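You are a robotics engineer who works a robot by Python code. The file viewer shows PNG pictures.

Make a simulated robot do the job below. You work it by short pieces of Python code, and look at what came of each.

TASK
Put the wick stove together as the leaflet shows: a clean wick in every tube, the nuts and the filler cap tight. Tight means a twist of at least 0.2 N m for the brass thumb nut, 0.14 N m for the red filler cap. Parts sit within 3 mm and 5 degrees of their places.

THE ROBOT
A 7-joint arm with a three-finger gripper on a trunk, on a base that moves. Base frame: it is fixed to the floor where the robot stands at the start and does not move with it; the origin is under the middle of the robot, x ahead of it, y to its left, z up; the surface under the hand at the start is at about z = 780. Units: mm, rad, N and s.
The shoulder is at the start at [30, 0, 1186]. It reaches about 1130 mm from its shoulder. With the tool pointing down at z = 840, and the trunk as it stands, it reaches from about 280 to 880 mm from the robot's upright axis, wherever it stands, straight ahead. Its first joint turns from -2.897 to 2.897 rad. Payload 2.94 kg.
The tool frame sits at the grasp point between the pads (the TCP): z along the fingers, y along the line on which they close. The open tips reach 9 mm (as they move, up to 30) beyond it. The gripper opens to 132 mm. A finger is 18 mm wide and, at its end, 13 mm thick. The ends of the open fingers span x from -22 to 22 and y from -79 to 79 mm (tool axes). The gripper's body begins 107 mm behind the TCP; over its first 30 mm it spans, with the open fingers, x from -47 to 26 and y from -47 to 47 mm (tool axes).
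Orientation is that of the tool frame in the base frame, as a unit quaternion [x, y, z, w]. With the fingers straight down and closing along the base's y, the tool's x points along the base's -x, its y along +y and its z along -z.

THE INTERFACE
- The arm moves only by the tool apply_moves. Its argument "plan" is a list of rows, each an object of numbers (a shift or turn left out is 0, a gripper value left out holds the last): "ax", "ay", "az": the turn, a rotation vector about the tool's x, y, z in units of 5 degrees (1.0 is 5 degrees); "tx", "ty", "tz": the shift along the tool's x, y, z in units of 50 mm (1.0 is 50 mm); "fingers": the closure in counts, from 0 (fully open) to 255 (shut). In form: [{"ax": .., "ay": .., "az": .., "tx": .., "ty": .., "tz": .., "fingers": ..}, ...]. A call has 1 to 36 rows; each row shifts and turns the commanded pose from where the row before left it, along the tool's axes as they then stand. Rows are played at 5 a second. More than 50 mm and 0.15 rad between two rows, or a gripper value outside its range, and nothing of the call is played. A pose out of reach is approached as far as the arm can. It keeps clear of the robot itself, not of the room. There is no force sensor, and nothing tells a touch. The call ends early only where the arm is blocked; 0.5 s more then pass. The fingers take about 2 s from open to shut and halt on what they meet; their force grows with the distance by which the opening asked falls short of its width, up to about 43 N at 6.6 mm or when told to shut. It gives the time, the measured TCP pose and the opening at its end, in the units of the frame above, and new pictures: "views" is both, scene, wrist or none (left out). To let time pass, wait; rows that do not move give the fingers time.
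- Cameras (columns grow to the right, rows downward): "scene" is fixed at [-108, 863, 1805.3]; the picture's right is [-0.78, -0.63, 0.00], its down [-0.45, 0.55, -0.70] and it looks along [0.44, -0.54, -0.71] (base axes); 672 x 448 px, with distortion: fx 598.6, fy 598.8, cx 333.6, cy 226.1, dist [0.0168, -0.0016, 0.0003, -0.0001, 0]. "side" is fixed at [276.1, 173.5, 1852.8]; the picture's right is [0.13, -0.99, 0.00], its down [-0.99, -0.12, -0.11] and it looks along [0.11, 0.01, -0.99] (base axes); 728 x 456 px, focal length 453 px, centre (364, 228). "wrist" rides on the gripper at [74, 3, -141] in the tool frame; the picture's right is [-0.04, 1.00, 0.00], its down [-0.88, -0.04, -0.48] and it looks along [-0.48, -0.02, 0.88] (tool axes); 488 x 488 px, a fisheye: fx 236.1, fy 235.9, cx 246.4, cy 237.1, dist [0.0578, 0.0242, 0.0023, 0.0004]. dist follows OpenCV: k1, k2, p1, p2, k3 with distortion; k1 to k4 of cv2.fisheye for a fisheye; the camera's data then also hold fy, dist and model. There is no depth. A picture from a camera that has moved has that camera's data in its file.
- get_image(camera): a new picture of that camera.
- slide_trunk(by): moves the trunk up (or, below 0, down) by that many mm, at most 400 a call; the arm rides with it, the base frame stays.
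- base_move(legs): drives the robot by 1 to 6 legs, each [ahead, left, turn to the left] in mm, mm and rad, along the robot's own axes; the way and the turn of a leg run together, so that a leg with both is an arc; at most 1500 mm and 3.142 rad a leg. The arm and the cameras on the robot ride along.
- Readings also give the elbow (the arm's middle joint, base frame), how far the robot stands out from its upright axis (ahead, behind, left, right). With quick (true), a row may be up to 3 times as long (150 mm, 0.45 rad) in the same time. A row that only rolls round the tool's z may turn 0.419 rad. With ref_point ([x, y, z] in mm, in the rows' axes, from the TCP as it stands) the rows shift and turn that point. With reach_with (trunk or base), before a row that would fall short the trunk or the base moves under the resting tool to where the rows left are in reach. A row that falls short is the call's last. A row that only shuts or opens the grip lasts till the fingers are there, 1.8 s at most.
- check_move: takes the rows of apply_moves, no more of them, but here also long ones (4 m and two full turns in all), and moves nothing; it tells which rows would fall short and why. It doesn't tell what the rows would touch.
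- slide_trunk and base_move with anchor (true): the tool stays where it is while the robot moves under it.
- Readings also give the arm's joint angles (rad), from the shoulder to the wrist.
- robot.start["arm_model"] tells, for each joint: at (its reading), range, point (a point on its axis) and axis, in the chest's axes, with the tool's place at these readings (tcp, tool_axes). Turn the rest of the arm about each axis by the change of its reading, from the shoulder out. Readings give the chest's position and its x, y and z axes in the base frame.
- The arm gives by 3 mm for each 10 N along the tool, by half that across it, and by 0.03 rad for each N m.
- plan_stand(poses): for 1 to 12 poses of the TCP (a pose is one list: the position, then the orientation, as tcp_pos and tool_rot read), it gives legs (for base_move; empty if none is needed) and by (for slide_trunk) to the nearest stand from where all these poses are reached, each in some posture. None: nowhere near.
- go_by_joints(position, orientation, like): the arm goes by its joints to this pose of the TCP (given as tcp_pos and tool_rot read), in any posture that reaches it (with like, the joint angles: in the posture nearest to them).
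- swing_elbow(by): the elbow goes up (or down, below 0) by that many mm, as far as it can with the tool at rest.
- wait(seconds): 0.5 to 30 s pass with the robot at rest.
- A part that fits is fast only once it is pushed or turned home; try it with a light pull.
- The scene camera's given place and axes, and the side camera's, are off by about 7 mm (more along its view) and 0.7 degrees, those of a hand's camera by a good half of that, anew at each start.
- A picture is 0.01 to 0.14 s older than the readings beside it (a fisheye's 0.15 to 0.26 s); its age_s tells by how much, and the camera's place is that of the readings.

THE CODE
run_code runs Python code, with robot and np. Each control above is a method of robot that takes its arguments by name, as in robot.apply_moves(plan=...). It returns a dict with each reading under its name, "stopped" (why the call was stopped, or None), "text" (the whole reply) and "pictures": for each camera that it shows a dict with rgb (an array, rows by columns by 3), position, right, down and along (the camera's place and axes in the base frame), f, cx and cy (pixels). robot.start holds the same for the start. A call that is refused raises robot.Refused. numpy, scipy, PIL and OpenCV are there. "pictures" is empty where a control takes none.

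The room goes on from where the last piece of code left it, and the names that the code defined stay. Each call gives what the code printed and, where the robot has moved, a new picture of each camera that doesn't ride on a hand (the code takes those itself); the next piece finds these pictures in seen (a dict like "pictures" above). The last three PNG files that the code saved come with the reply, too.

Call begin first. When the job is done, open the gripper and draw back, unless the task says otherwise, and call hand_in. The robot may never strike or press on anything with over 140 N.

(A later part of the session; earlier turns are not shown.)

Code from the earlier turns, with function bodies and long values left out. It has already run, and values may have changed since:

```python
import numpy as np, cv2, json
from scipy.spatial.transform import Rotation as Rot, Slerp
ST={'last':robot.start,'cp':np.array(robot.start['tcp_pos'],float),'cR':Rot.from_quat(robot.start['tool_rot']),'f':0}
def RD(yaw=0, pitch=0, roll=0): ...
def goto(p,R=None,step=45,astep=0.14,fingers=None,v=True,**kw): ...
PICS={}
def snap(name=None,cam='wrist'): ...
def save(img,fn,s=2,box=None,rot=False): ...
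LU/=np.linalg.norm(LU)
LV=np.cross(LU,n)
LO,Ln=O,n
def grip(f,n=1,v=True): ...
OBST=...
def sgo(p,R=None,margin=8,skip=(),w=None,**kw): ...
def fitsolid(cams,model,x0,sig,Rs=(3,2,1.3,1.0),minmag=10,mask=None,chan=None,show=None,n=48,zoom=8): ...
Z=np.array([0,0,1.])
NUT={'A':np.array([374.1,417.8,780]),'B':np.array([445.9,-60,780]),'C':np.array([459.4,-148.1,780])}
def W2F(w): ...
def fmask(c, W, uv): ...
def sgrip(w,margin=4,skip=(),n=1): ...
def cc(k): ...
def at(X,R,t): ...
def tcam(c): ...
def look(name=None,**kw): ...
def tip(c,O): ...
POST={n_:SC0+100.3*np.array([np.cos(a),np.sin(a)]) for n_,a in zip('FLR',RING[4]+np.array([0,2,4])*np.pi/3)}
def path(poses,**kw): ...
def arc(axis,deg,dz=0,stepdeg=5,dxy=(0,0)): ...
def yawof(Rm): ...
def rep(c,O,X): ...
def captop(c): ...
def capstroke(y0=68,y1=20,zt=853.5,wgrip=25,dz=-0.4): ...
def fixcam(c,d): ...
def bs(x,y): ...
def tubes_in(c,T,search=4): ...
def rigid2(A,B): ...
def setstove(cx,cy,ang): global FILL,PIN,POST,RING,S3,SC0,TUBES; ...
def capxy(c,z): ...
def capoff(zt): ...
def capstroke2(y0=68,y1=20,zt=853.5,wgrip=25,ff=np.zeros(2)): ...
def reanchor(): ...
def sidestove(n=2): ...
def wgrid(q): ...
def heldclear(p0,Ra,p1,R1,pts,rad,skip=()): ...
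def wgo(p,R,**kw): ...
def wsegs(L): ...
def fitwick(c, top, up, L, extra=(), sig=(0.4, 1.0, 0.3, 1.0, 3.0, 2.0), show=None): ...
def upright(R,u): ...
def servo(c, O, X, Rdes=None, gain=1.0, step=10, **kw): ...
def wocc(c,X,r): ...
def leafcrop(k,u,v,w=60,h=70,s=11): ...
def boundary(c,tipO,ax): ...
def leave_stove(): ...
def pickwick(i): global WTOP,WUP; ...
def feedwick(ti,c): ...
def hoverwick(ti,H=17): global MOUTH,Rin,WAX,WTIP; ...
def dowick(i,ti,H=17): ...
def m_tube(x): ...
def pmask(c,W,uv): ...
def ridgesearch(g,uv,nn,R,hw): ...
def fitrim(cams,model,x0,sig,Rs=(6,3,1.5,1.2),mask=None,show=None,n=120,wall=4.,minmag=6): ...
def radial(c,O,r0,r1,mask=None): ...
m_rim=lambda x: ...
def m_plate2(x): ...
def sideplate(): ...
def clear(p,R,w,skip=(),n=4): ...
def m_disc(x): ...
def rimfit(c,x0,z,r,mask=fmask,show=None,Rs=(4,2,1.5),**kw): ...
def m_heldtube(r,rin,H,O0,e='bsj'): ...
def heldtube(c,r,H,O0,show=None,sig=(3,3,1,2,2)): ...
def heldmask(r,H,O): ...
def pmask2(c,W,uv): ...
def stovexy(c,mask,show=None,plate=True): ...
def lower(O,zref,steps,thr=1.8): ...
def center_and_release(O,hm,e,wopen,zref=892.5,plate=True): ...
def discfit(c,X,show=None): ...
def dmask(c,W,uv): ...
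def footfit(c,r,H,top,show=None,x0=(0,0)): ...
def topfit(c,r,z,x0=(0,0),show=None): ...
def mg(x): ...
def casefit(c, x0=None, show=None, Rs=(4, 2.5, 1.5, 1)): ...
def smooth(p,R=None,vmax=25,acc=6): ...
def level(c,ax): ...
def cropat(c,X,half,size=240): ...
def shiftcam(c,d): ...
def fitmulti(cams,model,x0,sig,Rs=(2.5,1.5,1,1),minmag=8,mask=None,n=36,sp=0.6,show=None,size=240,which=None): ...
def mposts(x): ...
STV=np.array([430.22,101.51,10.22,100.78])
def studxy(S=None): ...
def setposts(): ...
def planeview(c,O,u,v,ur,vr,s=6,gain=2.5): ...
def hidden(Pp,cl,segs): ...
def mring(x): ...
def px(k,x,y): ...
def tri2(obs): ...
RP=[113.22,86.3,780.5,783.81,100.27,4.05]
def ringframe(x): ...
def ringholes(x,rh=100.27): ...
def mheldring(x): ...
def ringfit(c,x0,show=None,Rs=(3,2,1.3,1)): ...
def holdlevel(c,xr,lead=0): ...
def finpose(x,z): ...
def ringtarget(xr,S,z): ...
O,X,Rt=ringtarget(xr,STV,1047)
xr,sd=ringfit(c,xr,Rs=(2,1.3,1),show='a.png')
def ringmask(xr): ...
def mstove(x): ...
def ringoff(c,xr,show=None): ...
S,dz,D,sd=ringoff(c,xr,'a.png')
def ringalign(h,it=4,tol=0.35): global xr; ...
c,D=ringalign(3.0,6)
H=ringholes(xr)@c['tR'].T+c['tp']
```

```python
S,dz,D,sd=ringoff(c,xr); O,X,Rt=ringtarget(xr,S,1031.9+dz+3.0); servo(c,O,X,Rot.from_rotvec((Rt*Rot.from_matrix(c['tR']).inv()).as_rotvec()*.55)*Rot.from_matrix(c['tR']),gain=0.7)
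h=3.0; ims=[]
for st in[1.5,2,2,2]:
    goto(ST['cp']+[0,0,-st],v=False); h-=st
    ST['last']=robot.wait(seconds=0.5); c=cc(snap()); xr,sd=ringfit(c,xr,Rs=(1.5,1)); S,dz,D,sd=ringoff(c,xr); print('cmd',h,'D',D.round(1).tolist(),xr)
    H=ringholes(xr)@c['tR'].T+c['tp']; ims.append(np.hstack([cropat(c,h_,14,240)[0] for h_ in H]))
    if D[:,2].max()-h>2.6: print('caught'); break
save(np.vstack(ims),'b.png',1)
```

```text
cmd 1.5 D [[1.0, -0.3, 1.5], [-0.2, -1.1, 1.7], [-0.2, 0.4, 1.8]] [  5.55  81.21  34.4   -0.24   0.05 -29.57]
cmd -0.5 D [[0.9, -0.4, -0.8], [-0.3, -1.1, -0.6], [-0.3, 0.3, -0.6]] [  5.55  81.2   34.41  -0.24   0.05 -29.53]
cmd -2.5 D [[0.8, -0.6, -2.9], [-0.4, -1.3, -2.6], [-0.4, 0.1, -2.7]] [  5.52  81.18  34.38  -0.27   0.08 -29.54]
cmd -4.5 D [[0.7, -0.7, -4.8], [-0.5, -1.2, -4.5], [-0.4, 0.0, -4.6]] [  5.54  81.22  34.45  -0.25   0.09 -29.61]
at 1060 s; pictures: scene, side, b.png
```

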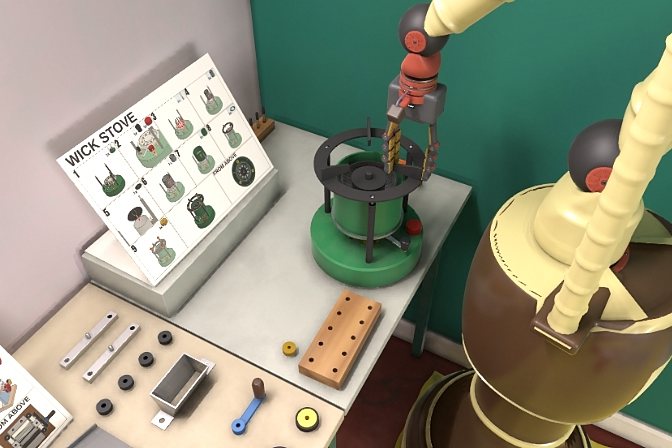

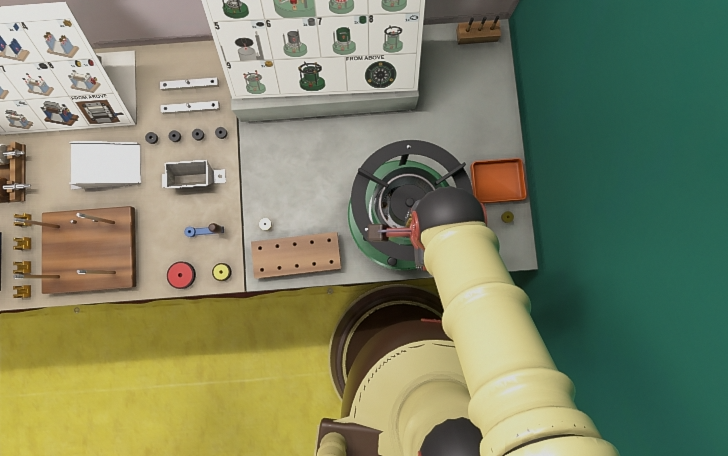

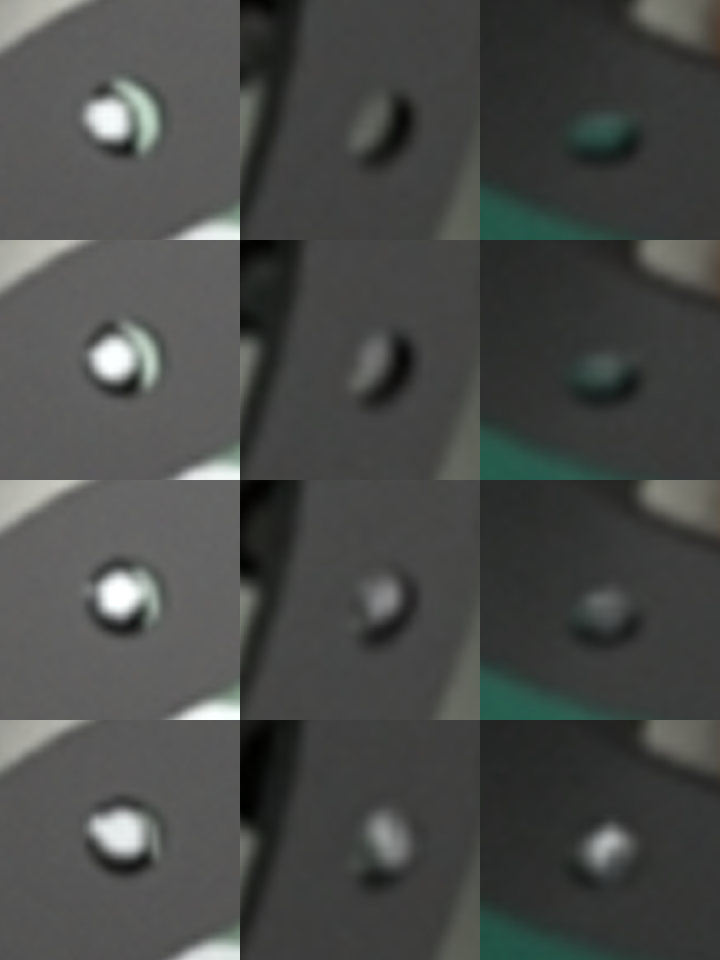

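```python
ims=[]
for st in[5,5,3,2,1,1]:
    goto(ST['cp']+[0,0.15 if st>4 else 0,-st],step=3,v=False); h-=st
    ST['last']=robot.wait(seconds=0.5); c=cc(snap()); xr,sd=ringfit(c,xr,Rs=(1.5,1)); S,dz,D,sd=ringoff(c,xr); print('cmd',h,'D',D.round(1).tolist(),xr,S[:3])
    if D[:,2].mean()-h>1.4: print('contact'); break
H=ringholes(xr)@c['tR'].T+c['tp']; save(np.hstack([cropat(c,h_+[0,0,8],20,300)[0] for h_ in H]),'b.png',1)
save(c['rgb'],'c.png',2)
```

```text
cmd -9.5 D [[0.1, -0.1, -9.3], [-0.9, -0.1, -9.0], [-0.4, 0.7, -9.4]] [  5.49  81.1   34.4   -0.34   0.14 -29.81] [430.68 100.95  10.09]
cmd -14.5 D [[0.6, 0.9, -14.1], [-0.9, -0.5, -14.1], [-1.3, 1.4, -14.0]] [  5.55  81.22  34.34  -0.19   0.07 -29.31] [430.5  101.37  10.05]
cmd -17.5 D [[0.9, 1.1, -17.5], [-0.7, -0.7, -17.5], [-1.4, 1.6, -17.1]] [  5.57  81.26  34.36  -0.16   0.01 -29.18] [430.41 101.08  10.03]
cmd -19.5 D [[0.8, 0.8, -19.1], [-0.8, -0.9, -19.1], [-1.5, 1.3, -19.3]] [  5.53  81.23  34.36  -0.15   0.12 -29.21] [430.31 101.99  10.1 ]
cmd -20.5 D [[0.9, 0.9, -19.4], [-0.7, -0.8, -18.9], [-1.4, 1.4, -19.2]] [  5.57  81.26  34.4   -0.15   0.05 -29.23] [430.18 102.06  10.24]
cmd -21.5 D [[0.9, 0.9, -19.1], [-0.8, -1.0, -18.8], [-1.5, 1.4, -19.1]] [  5.54  81.24  34.38  -0.15   0.09 -29.18] [430.22 102.05  10.22]
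contact
at 1066 s; pictures: scene, side, b.png, c.png
```

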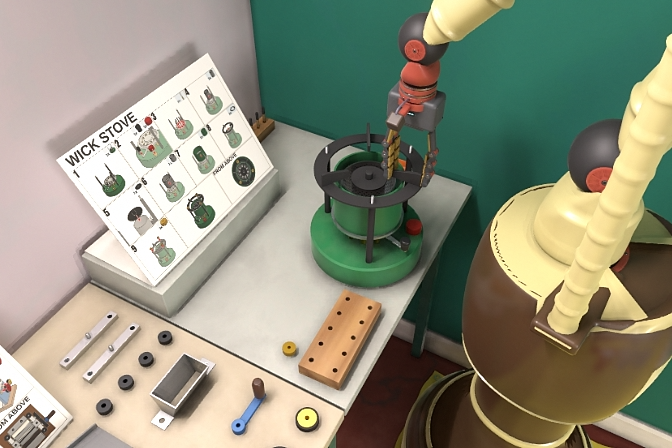

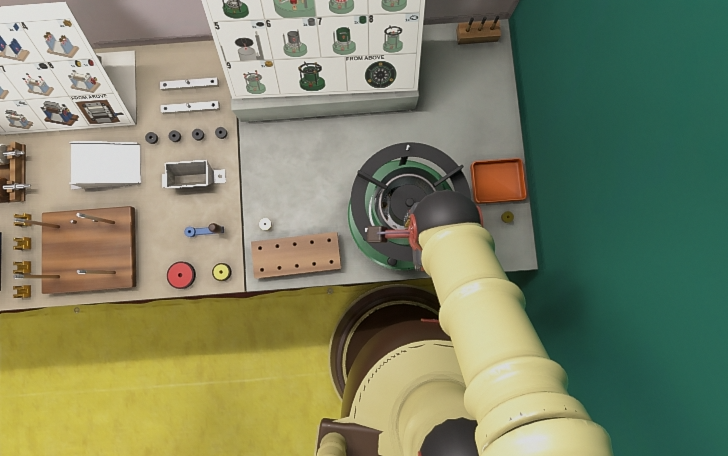

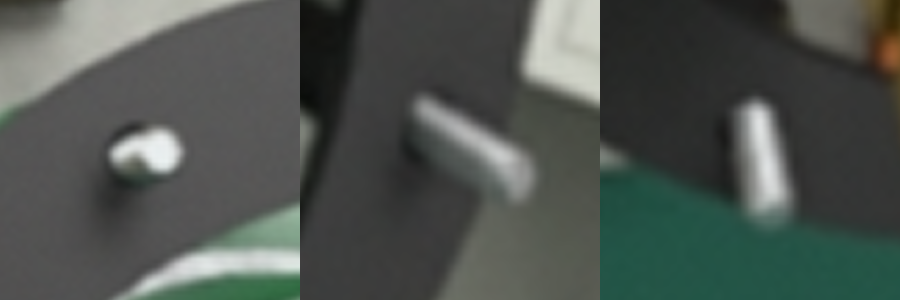

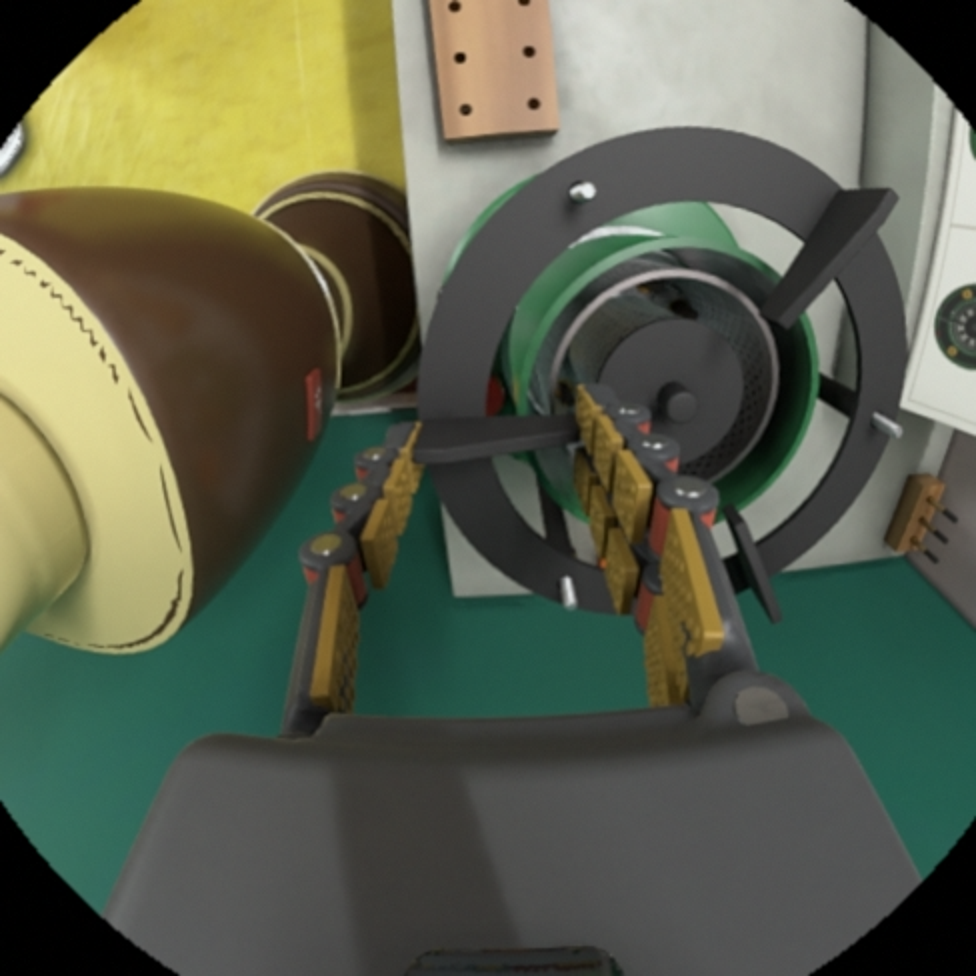

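```python
goto(ST['cp']+[0,0,2.8],v=False); arc(STV[:2],0.5,dxy=(0.3,-0.3)); goto(ST['cp']+[0,0,-0.8],v=False)
ST['last']=robot.wait(seconds=0.5); c=cc(snap()); xr,sd=ringfit(c,xr,Rs=(1.5,1)); S,dz,D,sd=ringoff(c,xr); print(D.round(1).tolist(),S[:3])
grip(W2F(76),2); smooth(ST['cp']+[0,0,60],vmax=15)
OBST['s_ring']=(*STV[:2],113.5,1012,1016,86)
def setfins():
    for k in range(3):
        a=np.radians(STV[2]+60+120*k)
        for r in range(54,110,6): OBST['fin%d_%d'%(k,r)]=(STV[0]+r*np.cos(a),STV[1]+r*np.sin(a),4.5,1015,1012+min(33,19+(r-51)*14/45+1))
setfins()
ST['last']=robot.wait(seconds=0.5); c=cc(snap('ring_done')); save(c['rgb'],'c.png',2); print(ST['cp'])
```

```text
[[0.4, -0.0, -19.2], [-0.6, -0.2, -18.9], [-0.3, 0.8, -19.0]] [430.96 101.45  10.19]
grip 108 w 75.9 t 1069.2
[ 351.5    80.14 1107.08]
at 1072 s; pictures: scene, side, c.png
```

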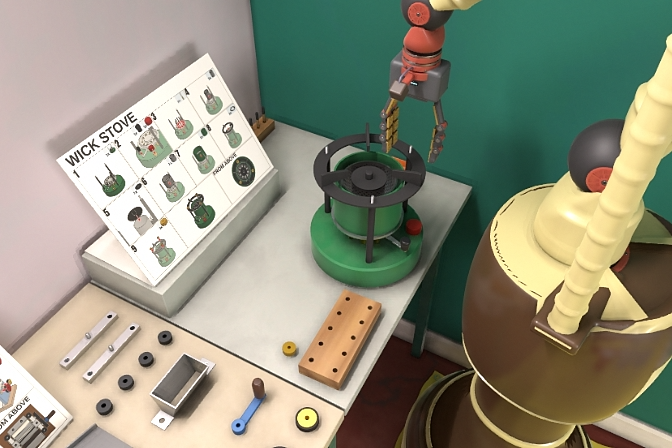

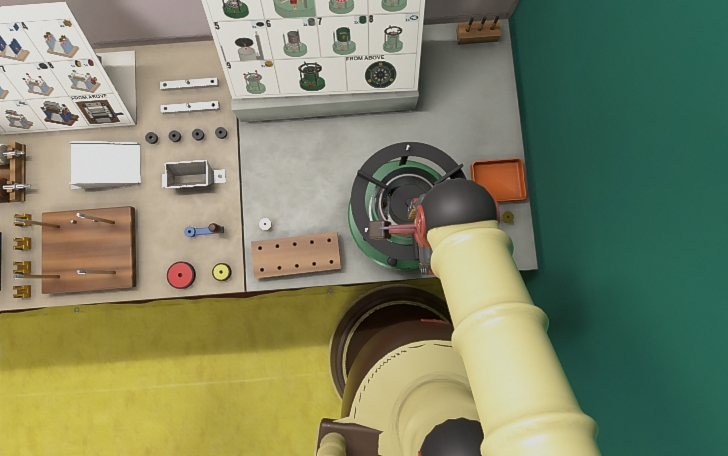

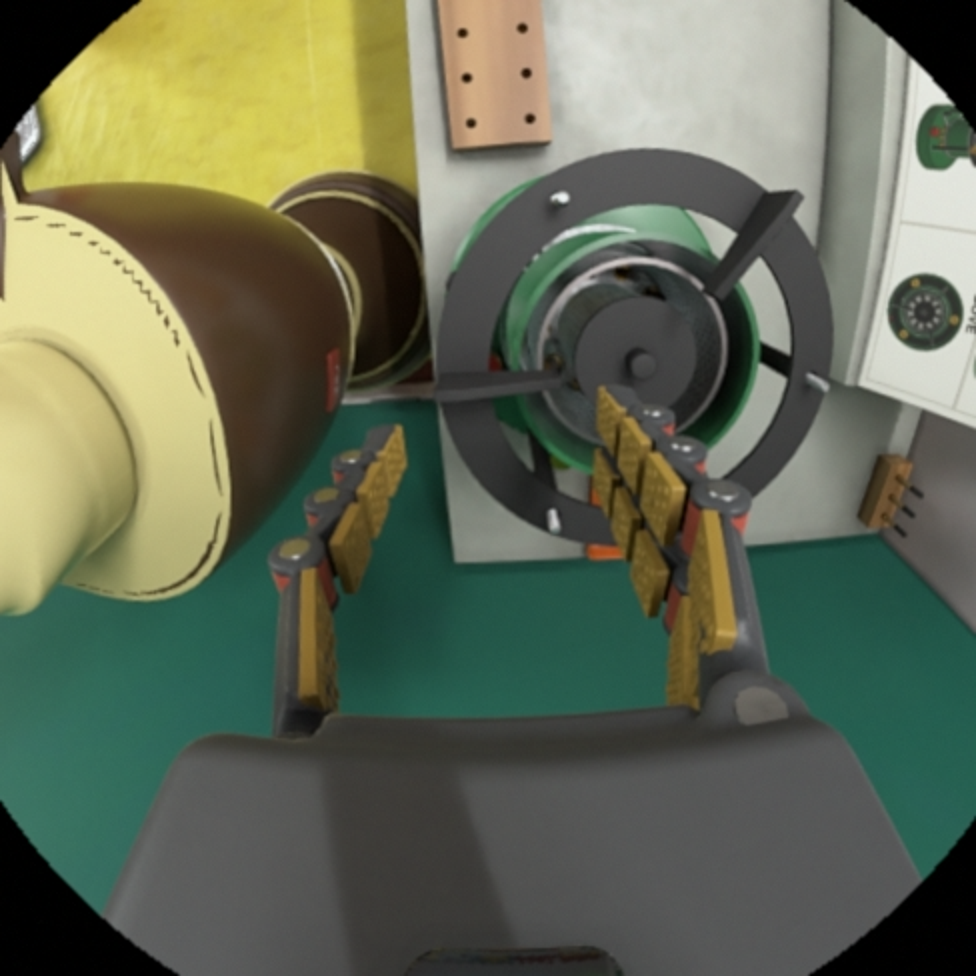

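```python
reanchor(); sgo([380,260,1110],RD(-20)); sgo([385,400,1000],RD(0)); sgrip(60); reanchor()
views={'nA1':([374,418,850],RD(0,0)),'nA2':([400,430,835],RD(15,35)),'nA3':([385,395,835],RD(-100,35))}
for k,(p,R) in views.items():
    sgo(p,R,margin=10); ST['last']=robot.wait(seconds=0.5); snap(k)
cs=[cc(k) for k in views]
save(np.hstack([cropat(c_,[*NUT['A'][:2],789],24,400)[0] for c_ in cs]),'a.png',1)
save(np.hstack([c_['rgb'] for c_ in cs]),'b.png',1)
```

```text
clear (35.5, 'tips', 'fin1_108', np.float64(0.06))
t 1075.5 tcp [380.9, 261.0, 1111.0] err [0.9 1.  1. ] [ 0.07 -0.25  0.08] w 75.9
clear (55.6, 'tips', 's_ring', np.float64(0.27))
t 1076.9 tcp [383.7, 402.0, 1001.9] err [-1.3  2.   1.9] [0.11 0.   0.23] w 75.9
grip 139 w 59.9 t 1077.9
clear (30.2, 'tips', 'nutA', np.float64(1.0))
t 1079.7 tcp [374.1, 418.8, 848.8] err [ 0.1  0.8 -1.2] [-0.34  0.11  0.  ] w 59.9
clear (19.1, 'tips', 'table', np.float64(1.0))
t 1081.6 tcp [400.5, 429.2, 833.4] err [ 0.5 -0.8 -1.6] [0.15 0.16 0.11] w 59.9
clear (19.1, 'tips', 'table', np.float64(0.0))
t 1085.5 tcp [384.7, 395.7, 834.1] err [-0.3  0.7 -0.9] [ 0.05 -0.07 -0.19] w 59.9
at 1086 s; pictures: scene, side, a.png, b.png
```

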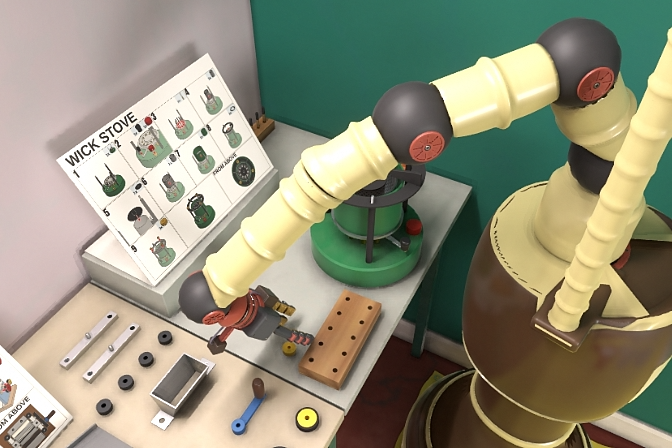

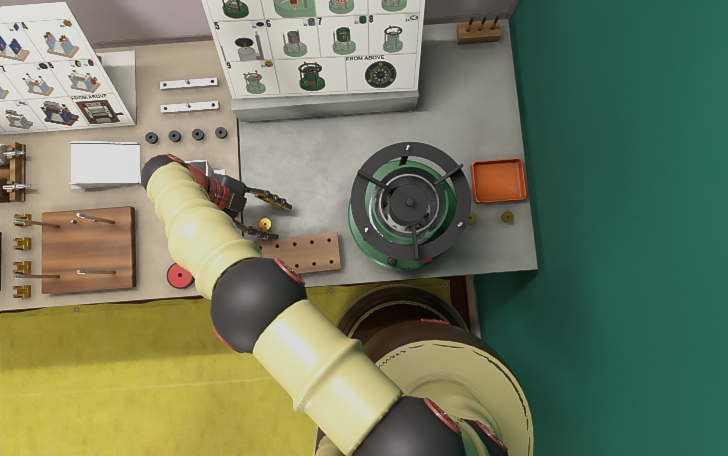

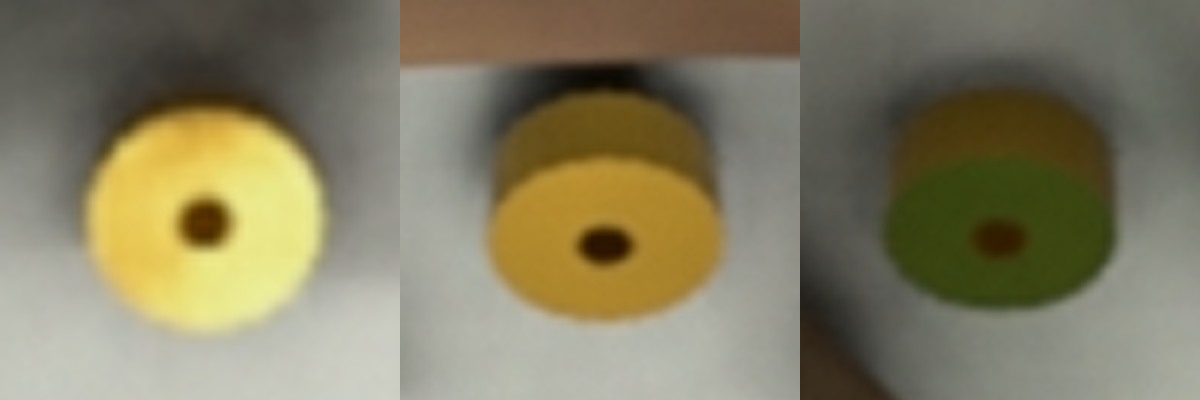

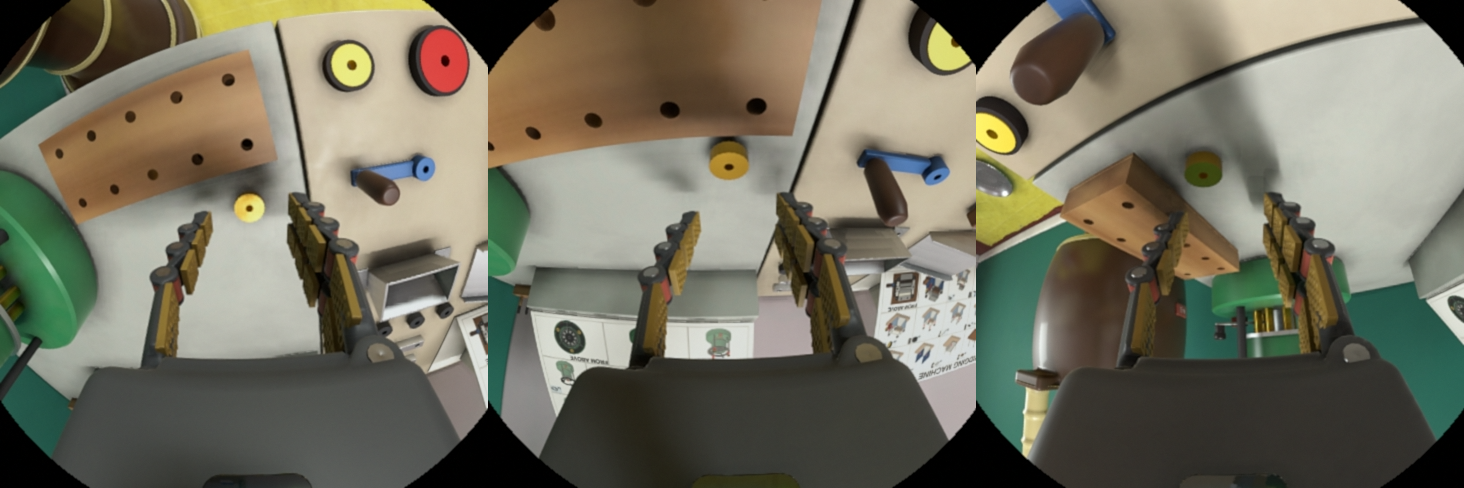

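```python
goto(ST['cp']+[5,0,70],step=20); sgo([385,410,905],RD(-60,0))
x,sd,dp=fitmulti(cs,lambda x:[(np.array([x[0],x[1],0]),Z,[dict(r=x[2],z0=x[3],z1=x[4],rin=x[5],e='tbsi')])],[374.3,418.2,13.5,780.5,796,3],[3,3,2,2,2,1],mask=fmask,show='a.png',size=300); print(x,sd,dp)
ST['last']=robot.wait(seconds=0.5); c=cc(snap('nA4'))
cg=cc('g2'); cn=cs[0]
# block top corners / crank handle from two wrist views
for nm,o in{'blockFL':[(cn,(277,160)),(cg,(771-488,50))],'blockFR':[(cn,(75,224)),(cg,(603-488,107))],'crank':[(cn,(387,193)),(cg,(856-488,76))]}.items(): print(nm,tri2([(a,np.array(b,float)) for a,b in o]))
s1=snap(None,'side'); 
save(c['rgb'],'b.png',2)
print([k for k in PICS if PICS[k]['rgb'].shape[1]==728])
```

```text
t 1087.2 tcp [390.7, 395.8, 904.8] err [ 0.7  0.8 -0.2] [ 0.13 -0.06  0.14] w 59.9
clear (77.9, 'tips', 'nutA', np.float64(0.4))
t 1089.1 tcp [386.7, 410.5, 904.1] err [ 1.7  0.5 -0.9] [ 0.5  -0.29 -0.1 ] w 59.9
[374.15 418.18  13.44 779.61 795.98   3.  ] [0.4  0.37 0.05 0.61 0.55 0.03] [[-0.05 -0.12 -0.38]
 [ 0.12 -0.13 -0.31]
 [-0.06  0.25  0.78]]
blockFL (array([328.99, 441.27, 810.65]), [array([-0.3, -0. ]), array([0.2, 0. ])])
blockFR (array([368.11, 260.06, 826.61]), [array([0.2, 0.2]), array([-0.2, -0.1])])
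crank (array([347.41, 522.79, 838.21]), [array([-0.5,  0.2]), array([ 0.4, -0.2])])
[]
at 1090 s; pictures: scene, side, a.png, b.png
```

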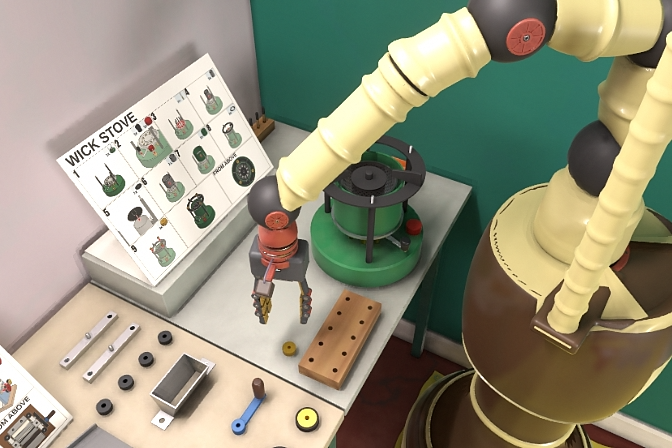

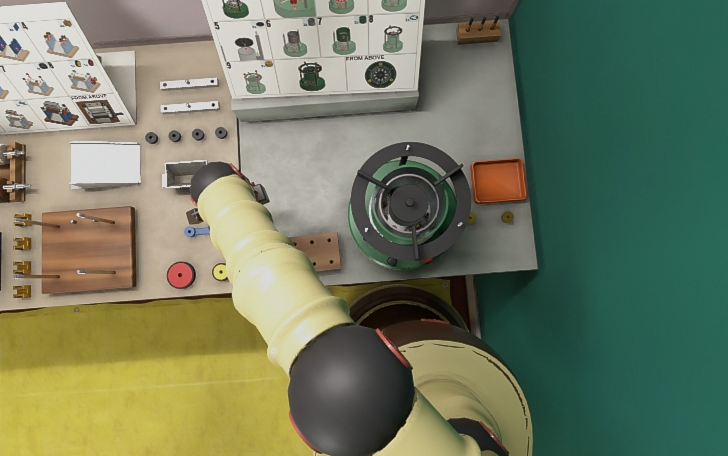

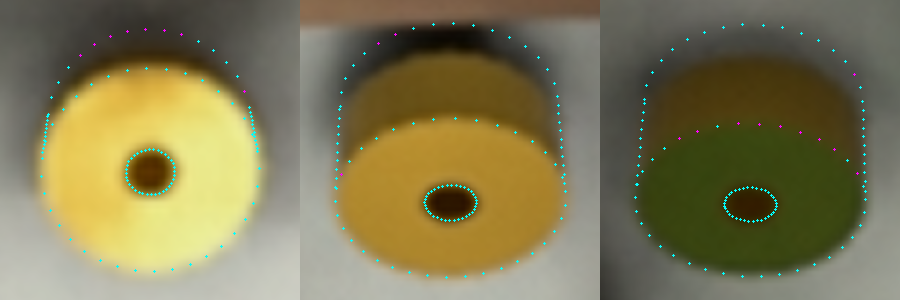

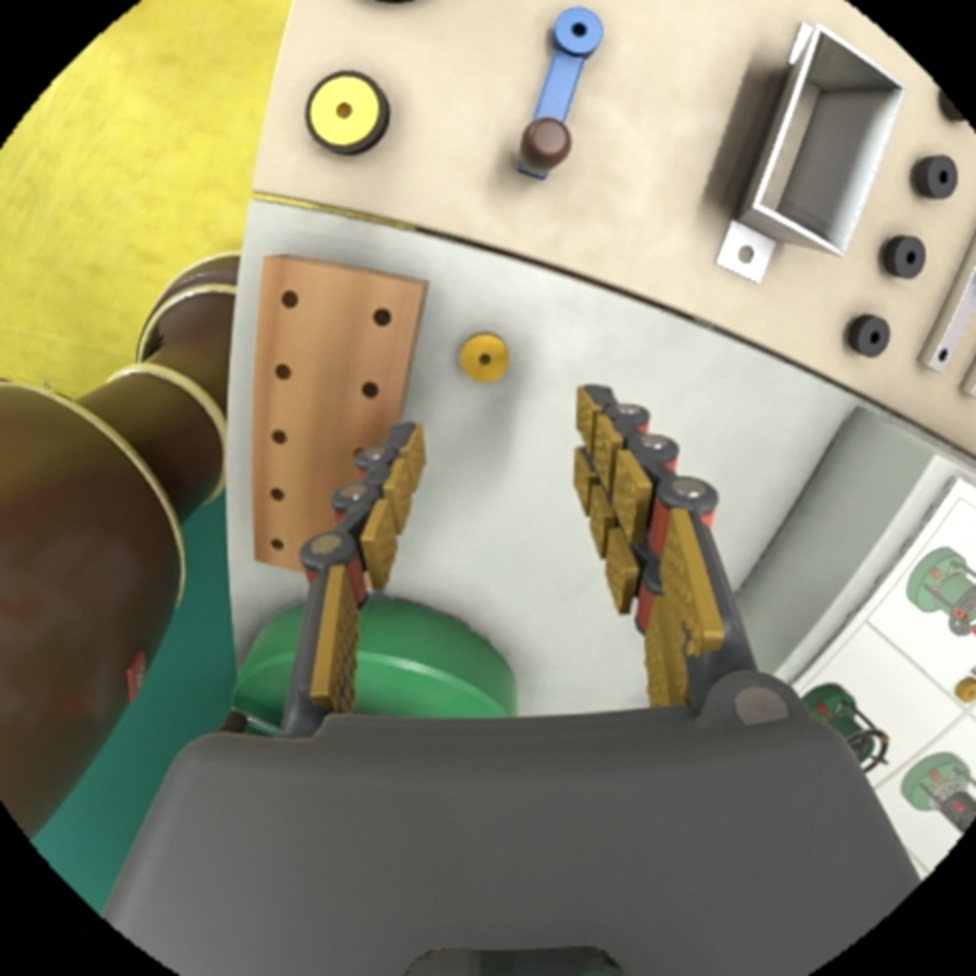

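```python
u=np.array([368.1-329,260.1-441.3]); u/=np.linalg.norm(u); v=np.array([u[1],-u[0]])
for i,s_ in enumerate(np.linspace(10,185,8)): OBST['blk%d'%i]=(*(np.array([329,441.3])+u*s_+v*40),44,780,814)
OBST['crank']=(347,523,16,780,842)
x,sd,dp=fitmulti(cs,lambda x:[(np.array([x[0],x[1],0]),Z,[dict(r=x[2],z0=x[3],z1=x[4],rin=x[5],e='tbsi')])],[374.3,418.2,13.5,784.3,796,3],[3,3,2,2,2,1],mask=fmask,show='a.png',size=300,Rs=(1.5,1,1)); print(x,sd,dp)
print(LO,LU,LV)
ims=[]
for k in['leaf0','leaf1','leaf2','leaf3']:
    c_=cc(k); print(k,c_['position'])
    ims.append(planeview(c_,LO,LU,-LV,(-255,180),(-160,-20),s=3,gain=1.4))
save(np.vstack(ims),'b.png',1)
```

```text
[374.24 418.18  13.47 784.73 795.82   3.02] [0.39 0.37 0.05 0.59 0.55 0.03] [[ 0.01 -0.11 -0.46]
 [-0.04 -0.16 -0.24]
 [ 0.03  0.27  0.68]]
[735.44 283.82 993.27] [ 0.15 -0.99  0.  ] [-0.5  -0.08 -0.86]
leaf0 [ 444.8   277.68 1176.16]
leaf1 [ 585.45  313.38 1167.83]
leaf2 [ 597.55  231.57 1130.43]
leaf3 [ 522.14  282.25 1048.14]
at 1090 s; pictures: a.png, b.png
```

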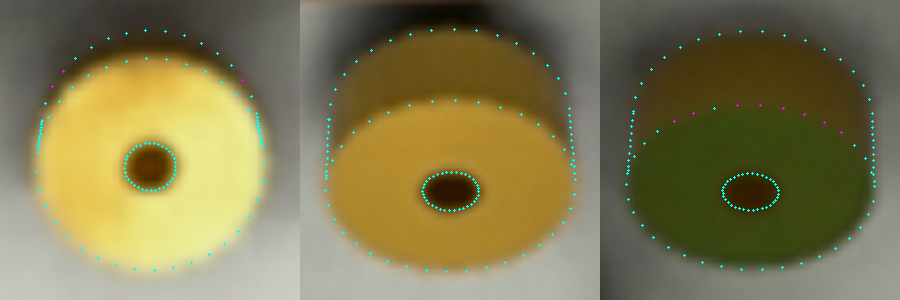

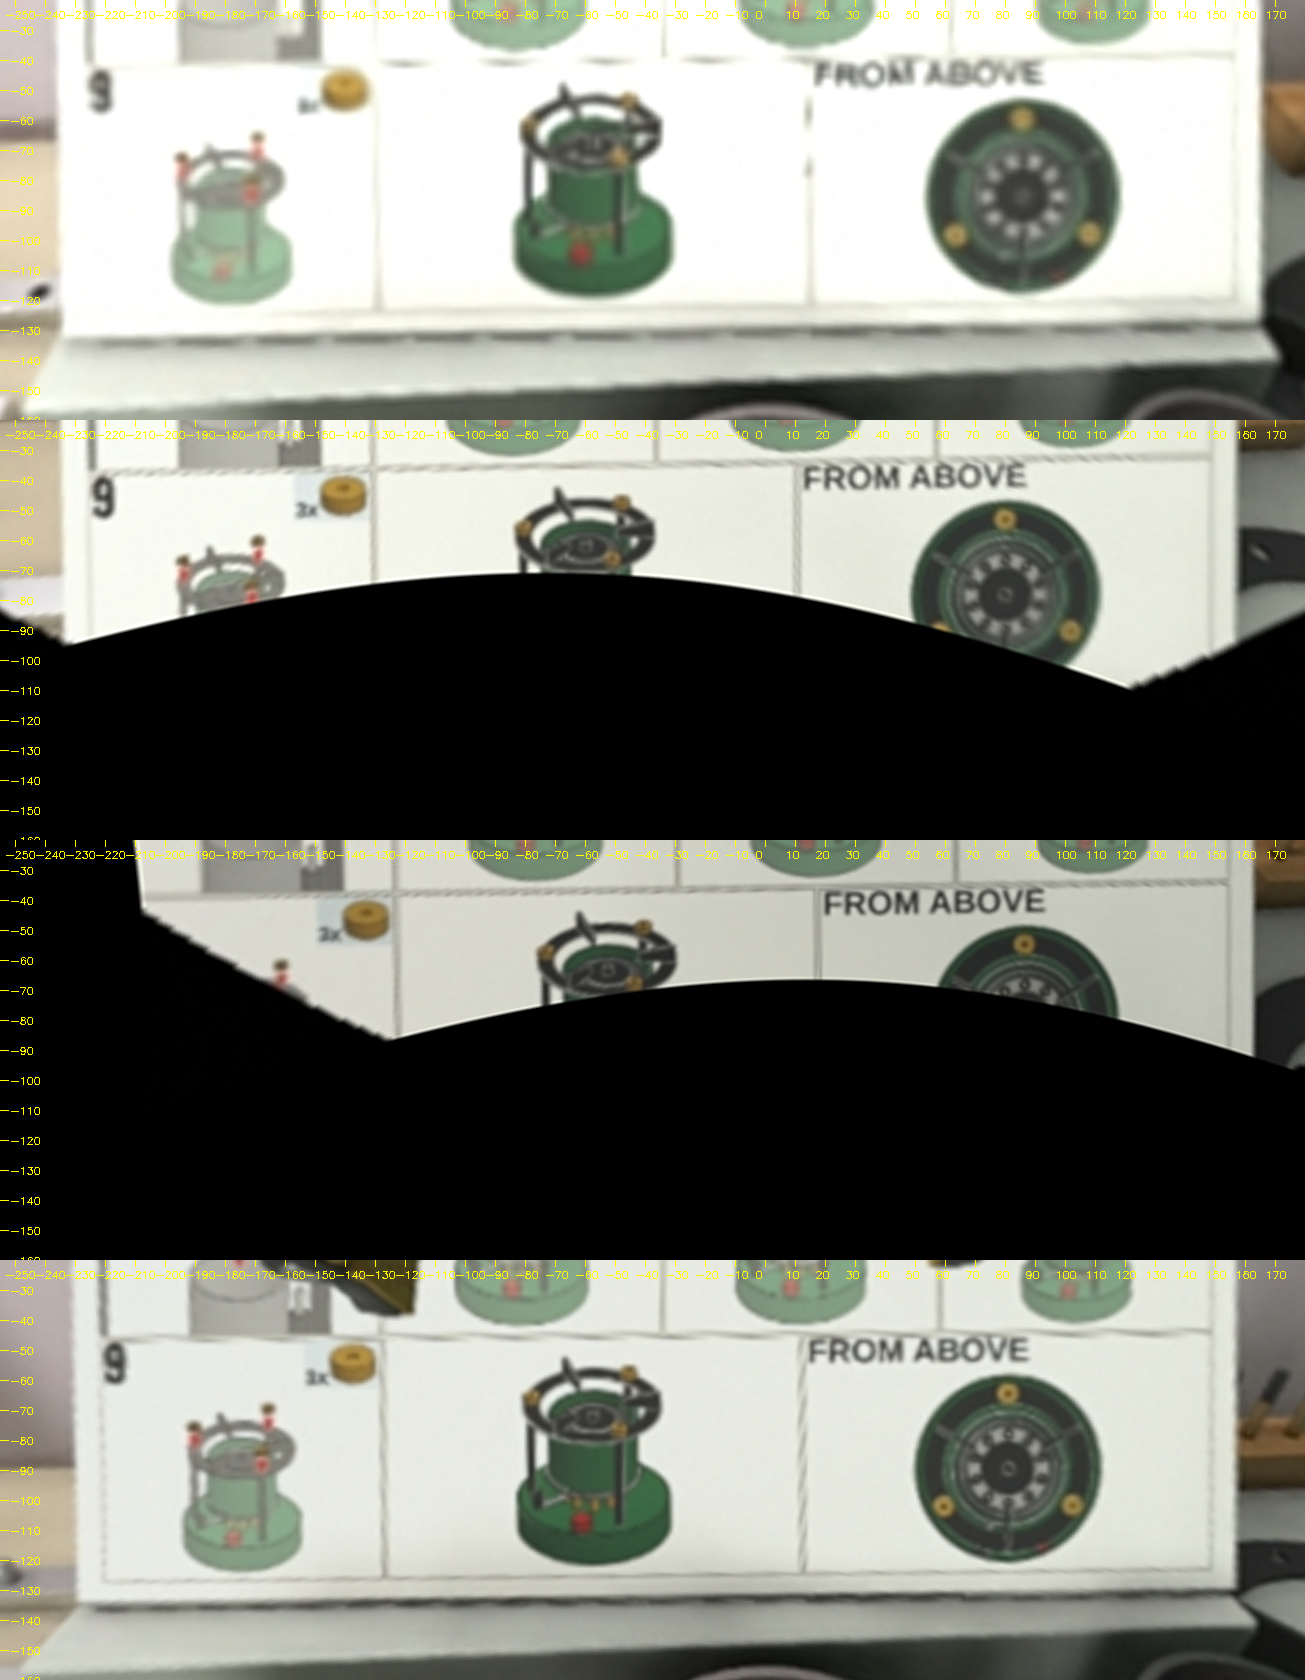

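```python
NSEG=[dict(r=13.47,z0=-11.1,z1=0,rin=3.02,e='tbsi')]
def nutfit(c,X,show=None,fixz=True,Rs=(2.5,1.5,1,1),mask=fmask,e='tbsi'):
    sg=[dict(NSEG[0],e=e)]
    if fixz: x,sd,r_=fitsolid([c],lambda x:(np.array([x[0],x[1],X[2]]),Z,sg),X[:2],[3,3],mask=mask,Rs=Rs,show=show,n=60); return np.array([*x,X[2]]),r_
    x,sd,r_=fitsolid([c],lambda x:(np.array(x),Z,sg),X,[3,3,3],mask=mask,Rs=Rs,show=show,n=60); return x,r_
def heldnut(c,z,x0=(0,0.3),show=None):
    x,sd,r_=fitsolid([tcam(c)],lambda x:(np.array([x[0],x[1],z]),-Z,NSEG),x0,[3,3],mask=fmask,Rs=(2,1.3,1),show=show,n=60); return np.array([*x,z]),r_
def picknut(name,xy,yaw,skip=()):
    R=RD(yaw); X=np.array([xy[0],xy[1],795.8]); sk=(name,'table')+tuple(skip)
    sgo([*X[:2],850],R,margin=6,skip=skip); sgrip(44,skip=skip); reanchor()
    c=cc(snap()); X,r_=nutfit(c,X,Rs=(4,2,1.3,1)); print('nut',X,r_)
    print(clear(at(X,R,[0,.3,17]),R,44,skip=sk))
    servo(c,[0,0.3,22],X,R,step=10); ST['last']=robot.wait(seconds=0.5); c=cc(snap()); X,r_=nutfit(c,X); print('nut',X,r_,'in tool',(X-c['tp'])@c['tR'])
    for it in range(3):
        servo(c,[0,0.3,17.0],X,R,gain=1 if it==0 else .7,step=5); ST['last']=robot.wait(seconds=0.5); c=cc(snap()); X,r_=nutfit(c,X); q=(X-c['tp'])@c['tR']; tl=np.degrees(c['tR'][:2,2]); print(' in tool',q,'tilt',tl)
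        if abs(q[0])<0.6 and abs(q[1]-.3)<1 and abs(q[2]-17)<1: break
    grip(W2F(30),0); grip(255,2); ST['last']=robot.wait(seconds=0.5); c=cc(snap()); z=((X-c['tp'])@c['tR'])[2]; z=(z+q[2])/2
    N0=heldnut(c,z); del OBST[name]
    smooth(ST['cp']+[0,0,30],vmax=12); ST['last']=robot.wait(seconds=0.5); c=cc(snap()); N,r_=heldnut(c,z,show='a.png'); print('held',N0,N,r_,c['w'])
    return N,c
sgo([385,410,900],RD(10))
N,c=picknut('nutA',(374.2,418.2),10)
save(c['rgb'],'b.png',2)
```

```text
clear (61.1, 'tips', 'blk2', np.float64(0.38))
t 1091.9 tcp [384.9, 409.2, 898.8] err [-0.1 -0.8 -1.2] [0.22 0.13 0.1 ] w 59.9
clear (16.9, 'tips', 'blk0', np.float64(1.0))
t 1092.8 tcp [374.8, 416.8, 850.2] err [ 0.6 -1.4  0.2] [ 0.09  0.24 -0.13] w 59.9
grip 170 w 43.9 t 1093.7
nut [375.13 418.02 795.8 ] 0.19153308427559365
[(12.1, 'fing', 'blk0'), (15.0, 'tips', 'blk0'), (17.9, 'fing', 'blk1'), (20.1, 'tips', 'blk1')]
nut [374.99 417.86 795.8 ] 0.14619968555750285 in tool [ 0.51 -0.18 21.21]
 in tool [ 1.21  0.58 17.02] tilt [-0.11 -0.09]
 in tool [-0.29  0.01 16.45] tilt [-0.16 -0.12]
grip 197 w 29.8 t 1098.7
grip 255 w 26.0 t 1100.0
held (array([-0.77,  0.61, 16.71]), 0.1349195643030712) [-0.82  0.64 16.71] 0.11326500239709586 26.0
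at 1102 s; pictures: scene, side, a.png, b.png
```

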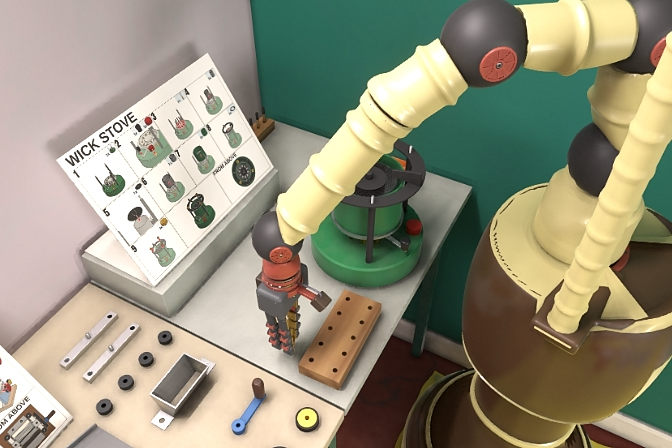

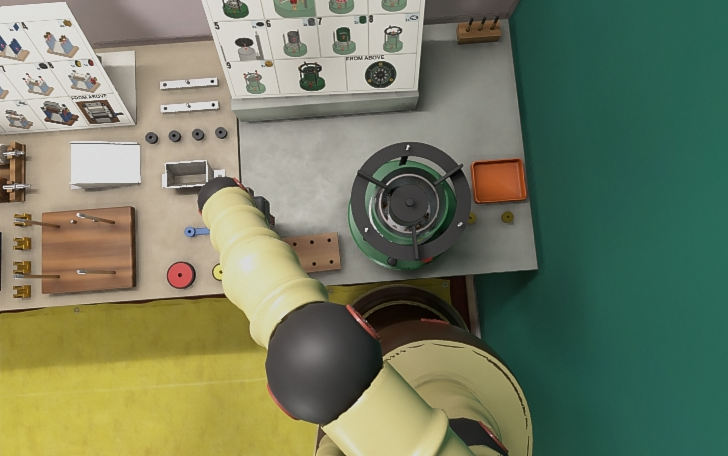

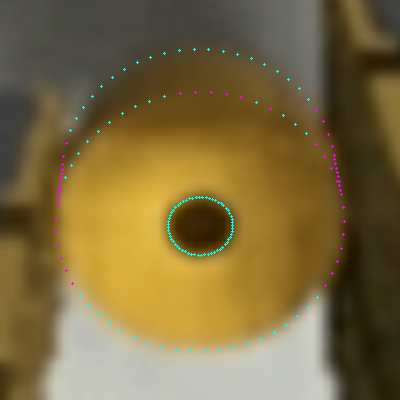

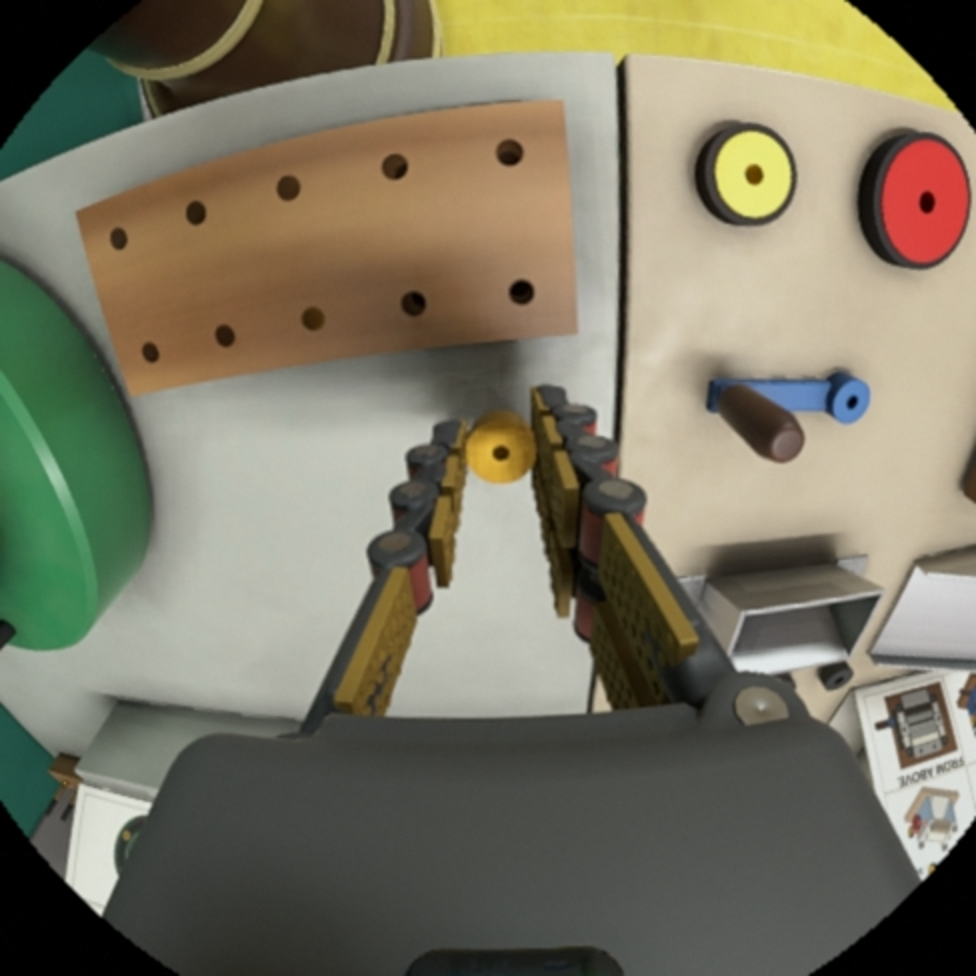

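```python
NB=N+[0,0,15.5]
sgo([375,400,1105],RD(25)); sgo(at([*POST['L'],1072],RD(40),NB),RD(40)); reanchor()
def topmask(N=None):
    def m(c,W,uv):
        ok=fmask(c,W,uv); s=np.linspace(0.004,0.6,120); L=(W[:,None]+(c['position']-W)[:,None]*s[None,:,None]); Q=L-[*STV[:2],1012]
        up=Q[...,2]>4.5
        for a in np.radians(STV[2]+np.array([60,180,300])):
            u=Q[...,0]*np.cos(a)+Q[...,1]*np.sin(a); v=-Q[...,0]*np.sin(a)+Q[...,1]*np.cos(a); ok&=~((u>48)&(u<112)&(abs(v)<5.5)&(Q[...,2]>2)&(Q[...,2]<35)).any(1)
        rr=np.hypot(Q[...,0],Q[...,1]); low=W[:,2]<1008
        ok&=~(low&((rr>83.5)&(rr<116)&(Q[...,2]>-1)&(Q[...,2]<5)).any(1))
        for k,o in OBST.items():
            if k[:4]=='snut': ok&=~((np.hypot(L[...,0]-o[0],L[...,1]-o[1])<o[2]+1)&(L[...,2]>o[3])&(L[...,2]<o[4]+1)).any(1)
        if N is not None:
            T=(L-c['tp'])@c['tR']-N; ok&=~((np.hypot(T[...,0],T[...,1])<15.3)&(T[...,2]>-1)&(T[...,2]<15)).any(1)
        return ok
    return m
def mtop(x,studs='FLR'):
    # x: stove centre, angle, dz, ring offset (2)
    out=[(np.array([x[0]+x[4],x[1]+x[5],x[3]]),Z,[dict(r=RP[0],rin=RP[1],hollow=True,z0=1012.3,z1=1015.6,e='tbij',n=200,sil=1)])]
    out.append((np.array([x[0]+.17,x[1]+.19,x[3]]),Z,[dict(r=73.35,rin=69.16,hollow=True,z0=892.5,z1=999.8,e='ti',n=100)]))
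    for k,n in enumerate('FLR'):
        a=np.radians(x[2]+120*k); sg=[dict(r=6.8,z0=930,z1=1005,e='s',ns=24,n=24)]
        if n in studs: sg+=[dict(r=2.75,z0=1016.5,z1=1031,e='s',ns=12),dict(r=2.3,z0=1031,z1=1031.9,e='t')]
        out.append((np.array([x[0]+100.78*np.cos(a),x[1]+100.78*np.sin(a),x[3]]),Z,sg))
    return out
c=cc(snap('nL0'))
x,sd,_=fitmulti([c],mtop,[*STV[:3],0,0,0],[3,3,1,1,1,1],mask=topmask(N),sp=0,show='a.png',size=300); print(x,sd)
save(c['rgb'],'b.png',2); save(cropat(c,[*POST['L'],1028],25,500)[0],'c.png',1)
```

```text
clear (13.6, 'tips', 'blk0', np.float64(0.0))
t 1104.2 tcp [375.1, 401.6, 1102.6] err [ 0.1  1.6 -2.4] [-0.27  0.17  0.18] w 26.0
clear (42.7, 'tips', 'studL', np.float64(0.89))
t 1105.7 tcp [364.3, 178.5, 1103.0] err [-0.63  1.06 -1.21] [-0.12  0.32 -0.01] w 26.0
[430.77 101.79  10.24  -0.32   0.51   0.18] [0.05 0.05 0.04 0.07 0.06 0.06]
at 1106 s; pictures: scene, side, a.png, b.png, c.png
```

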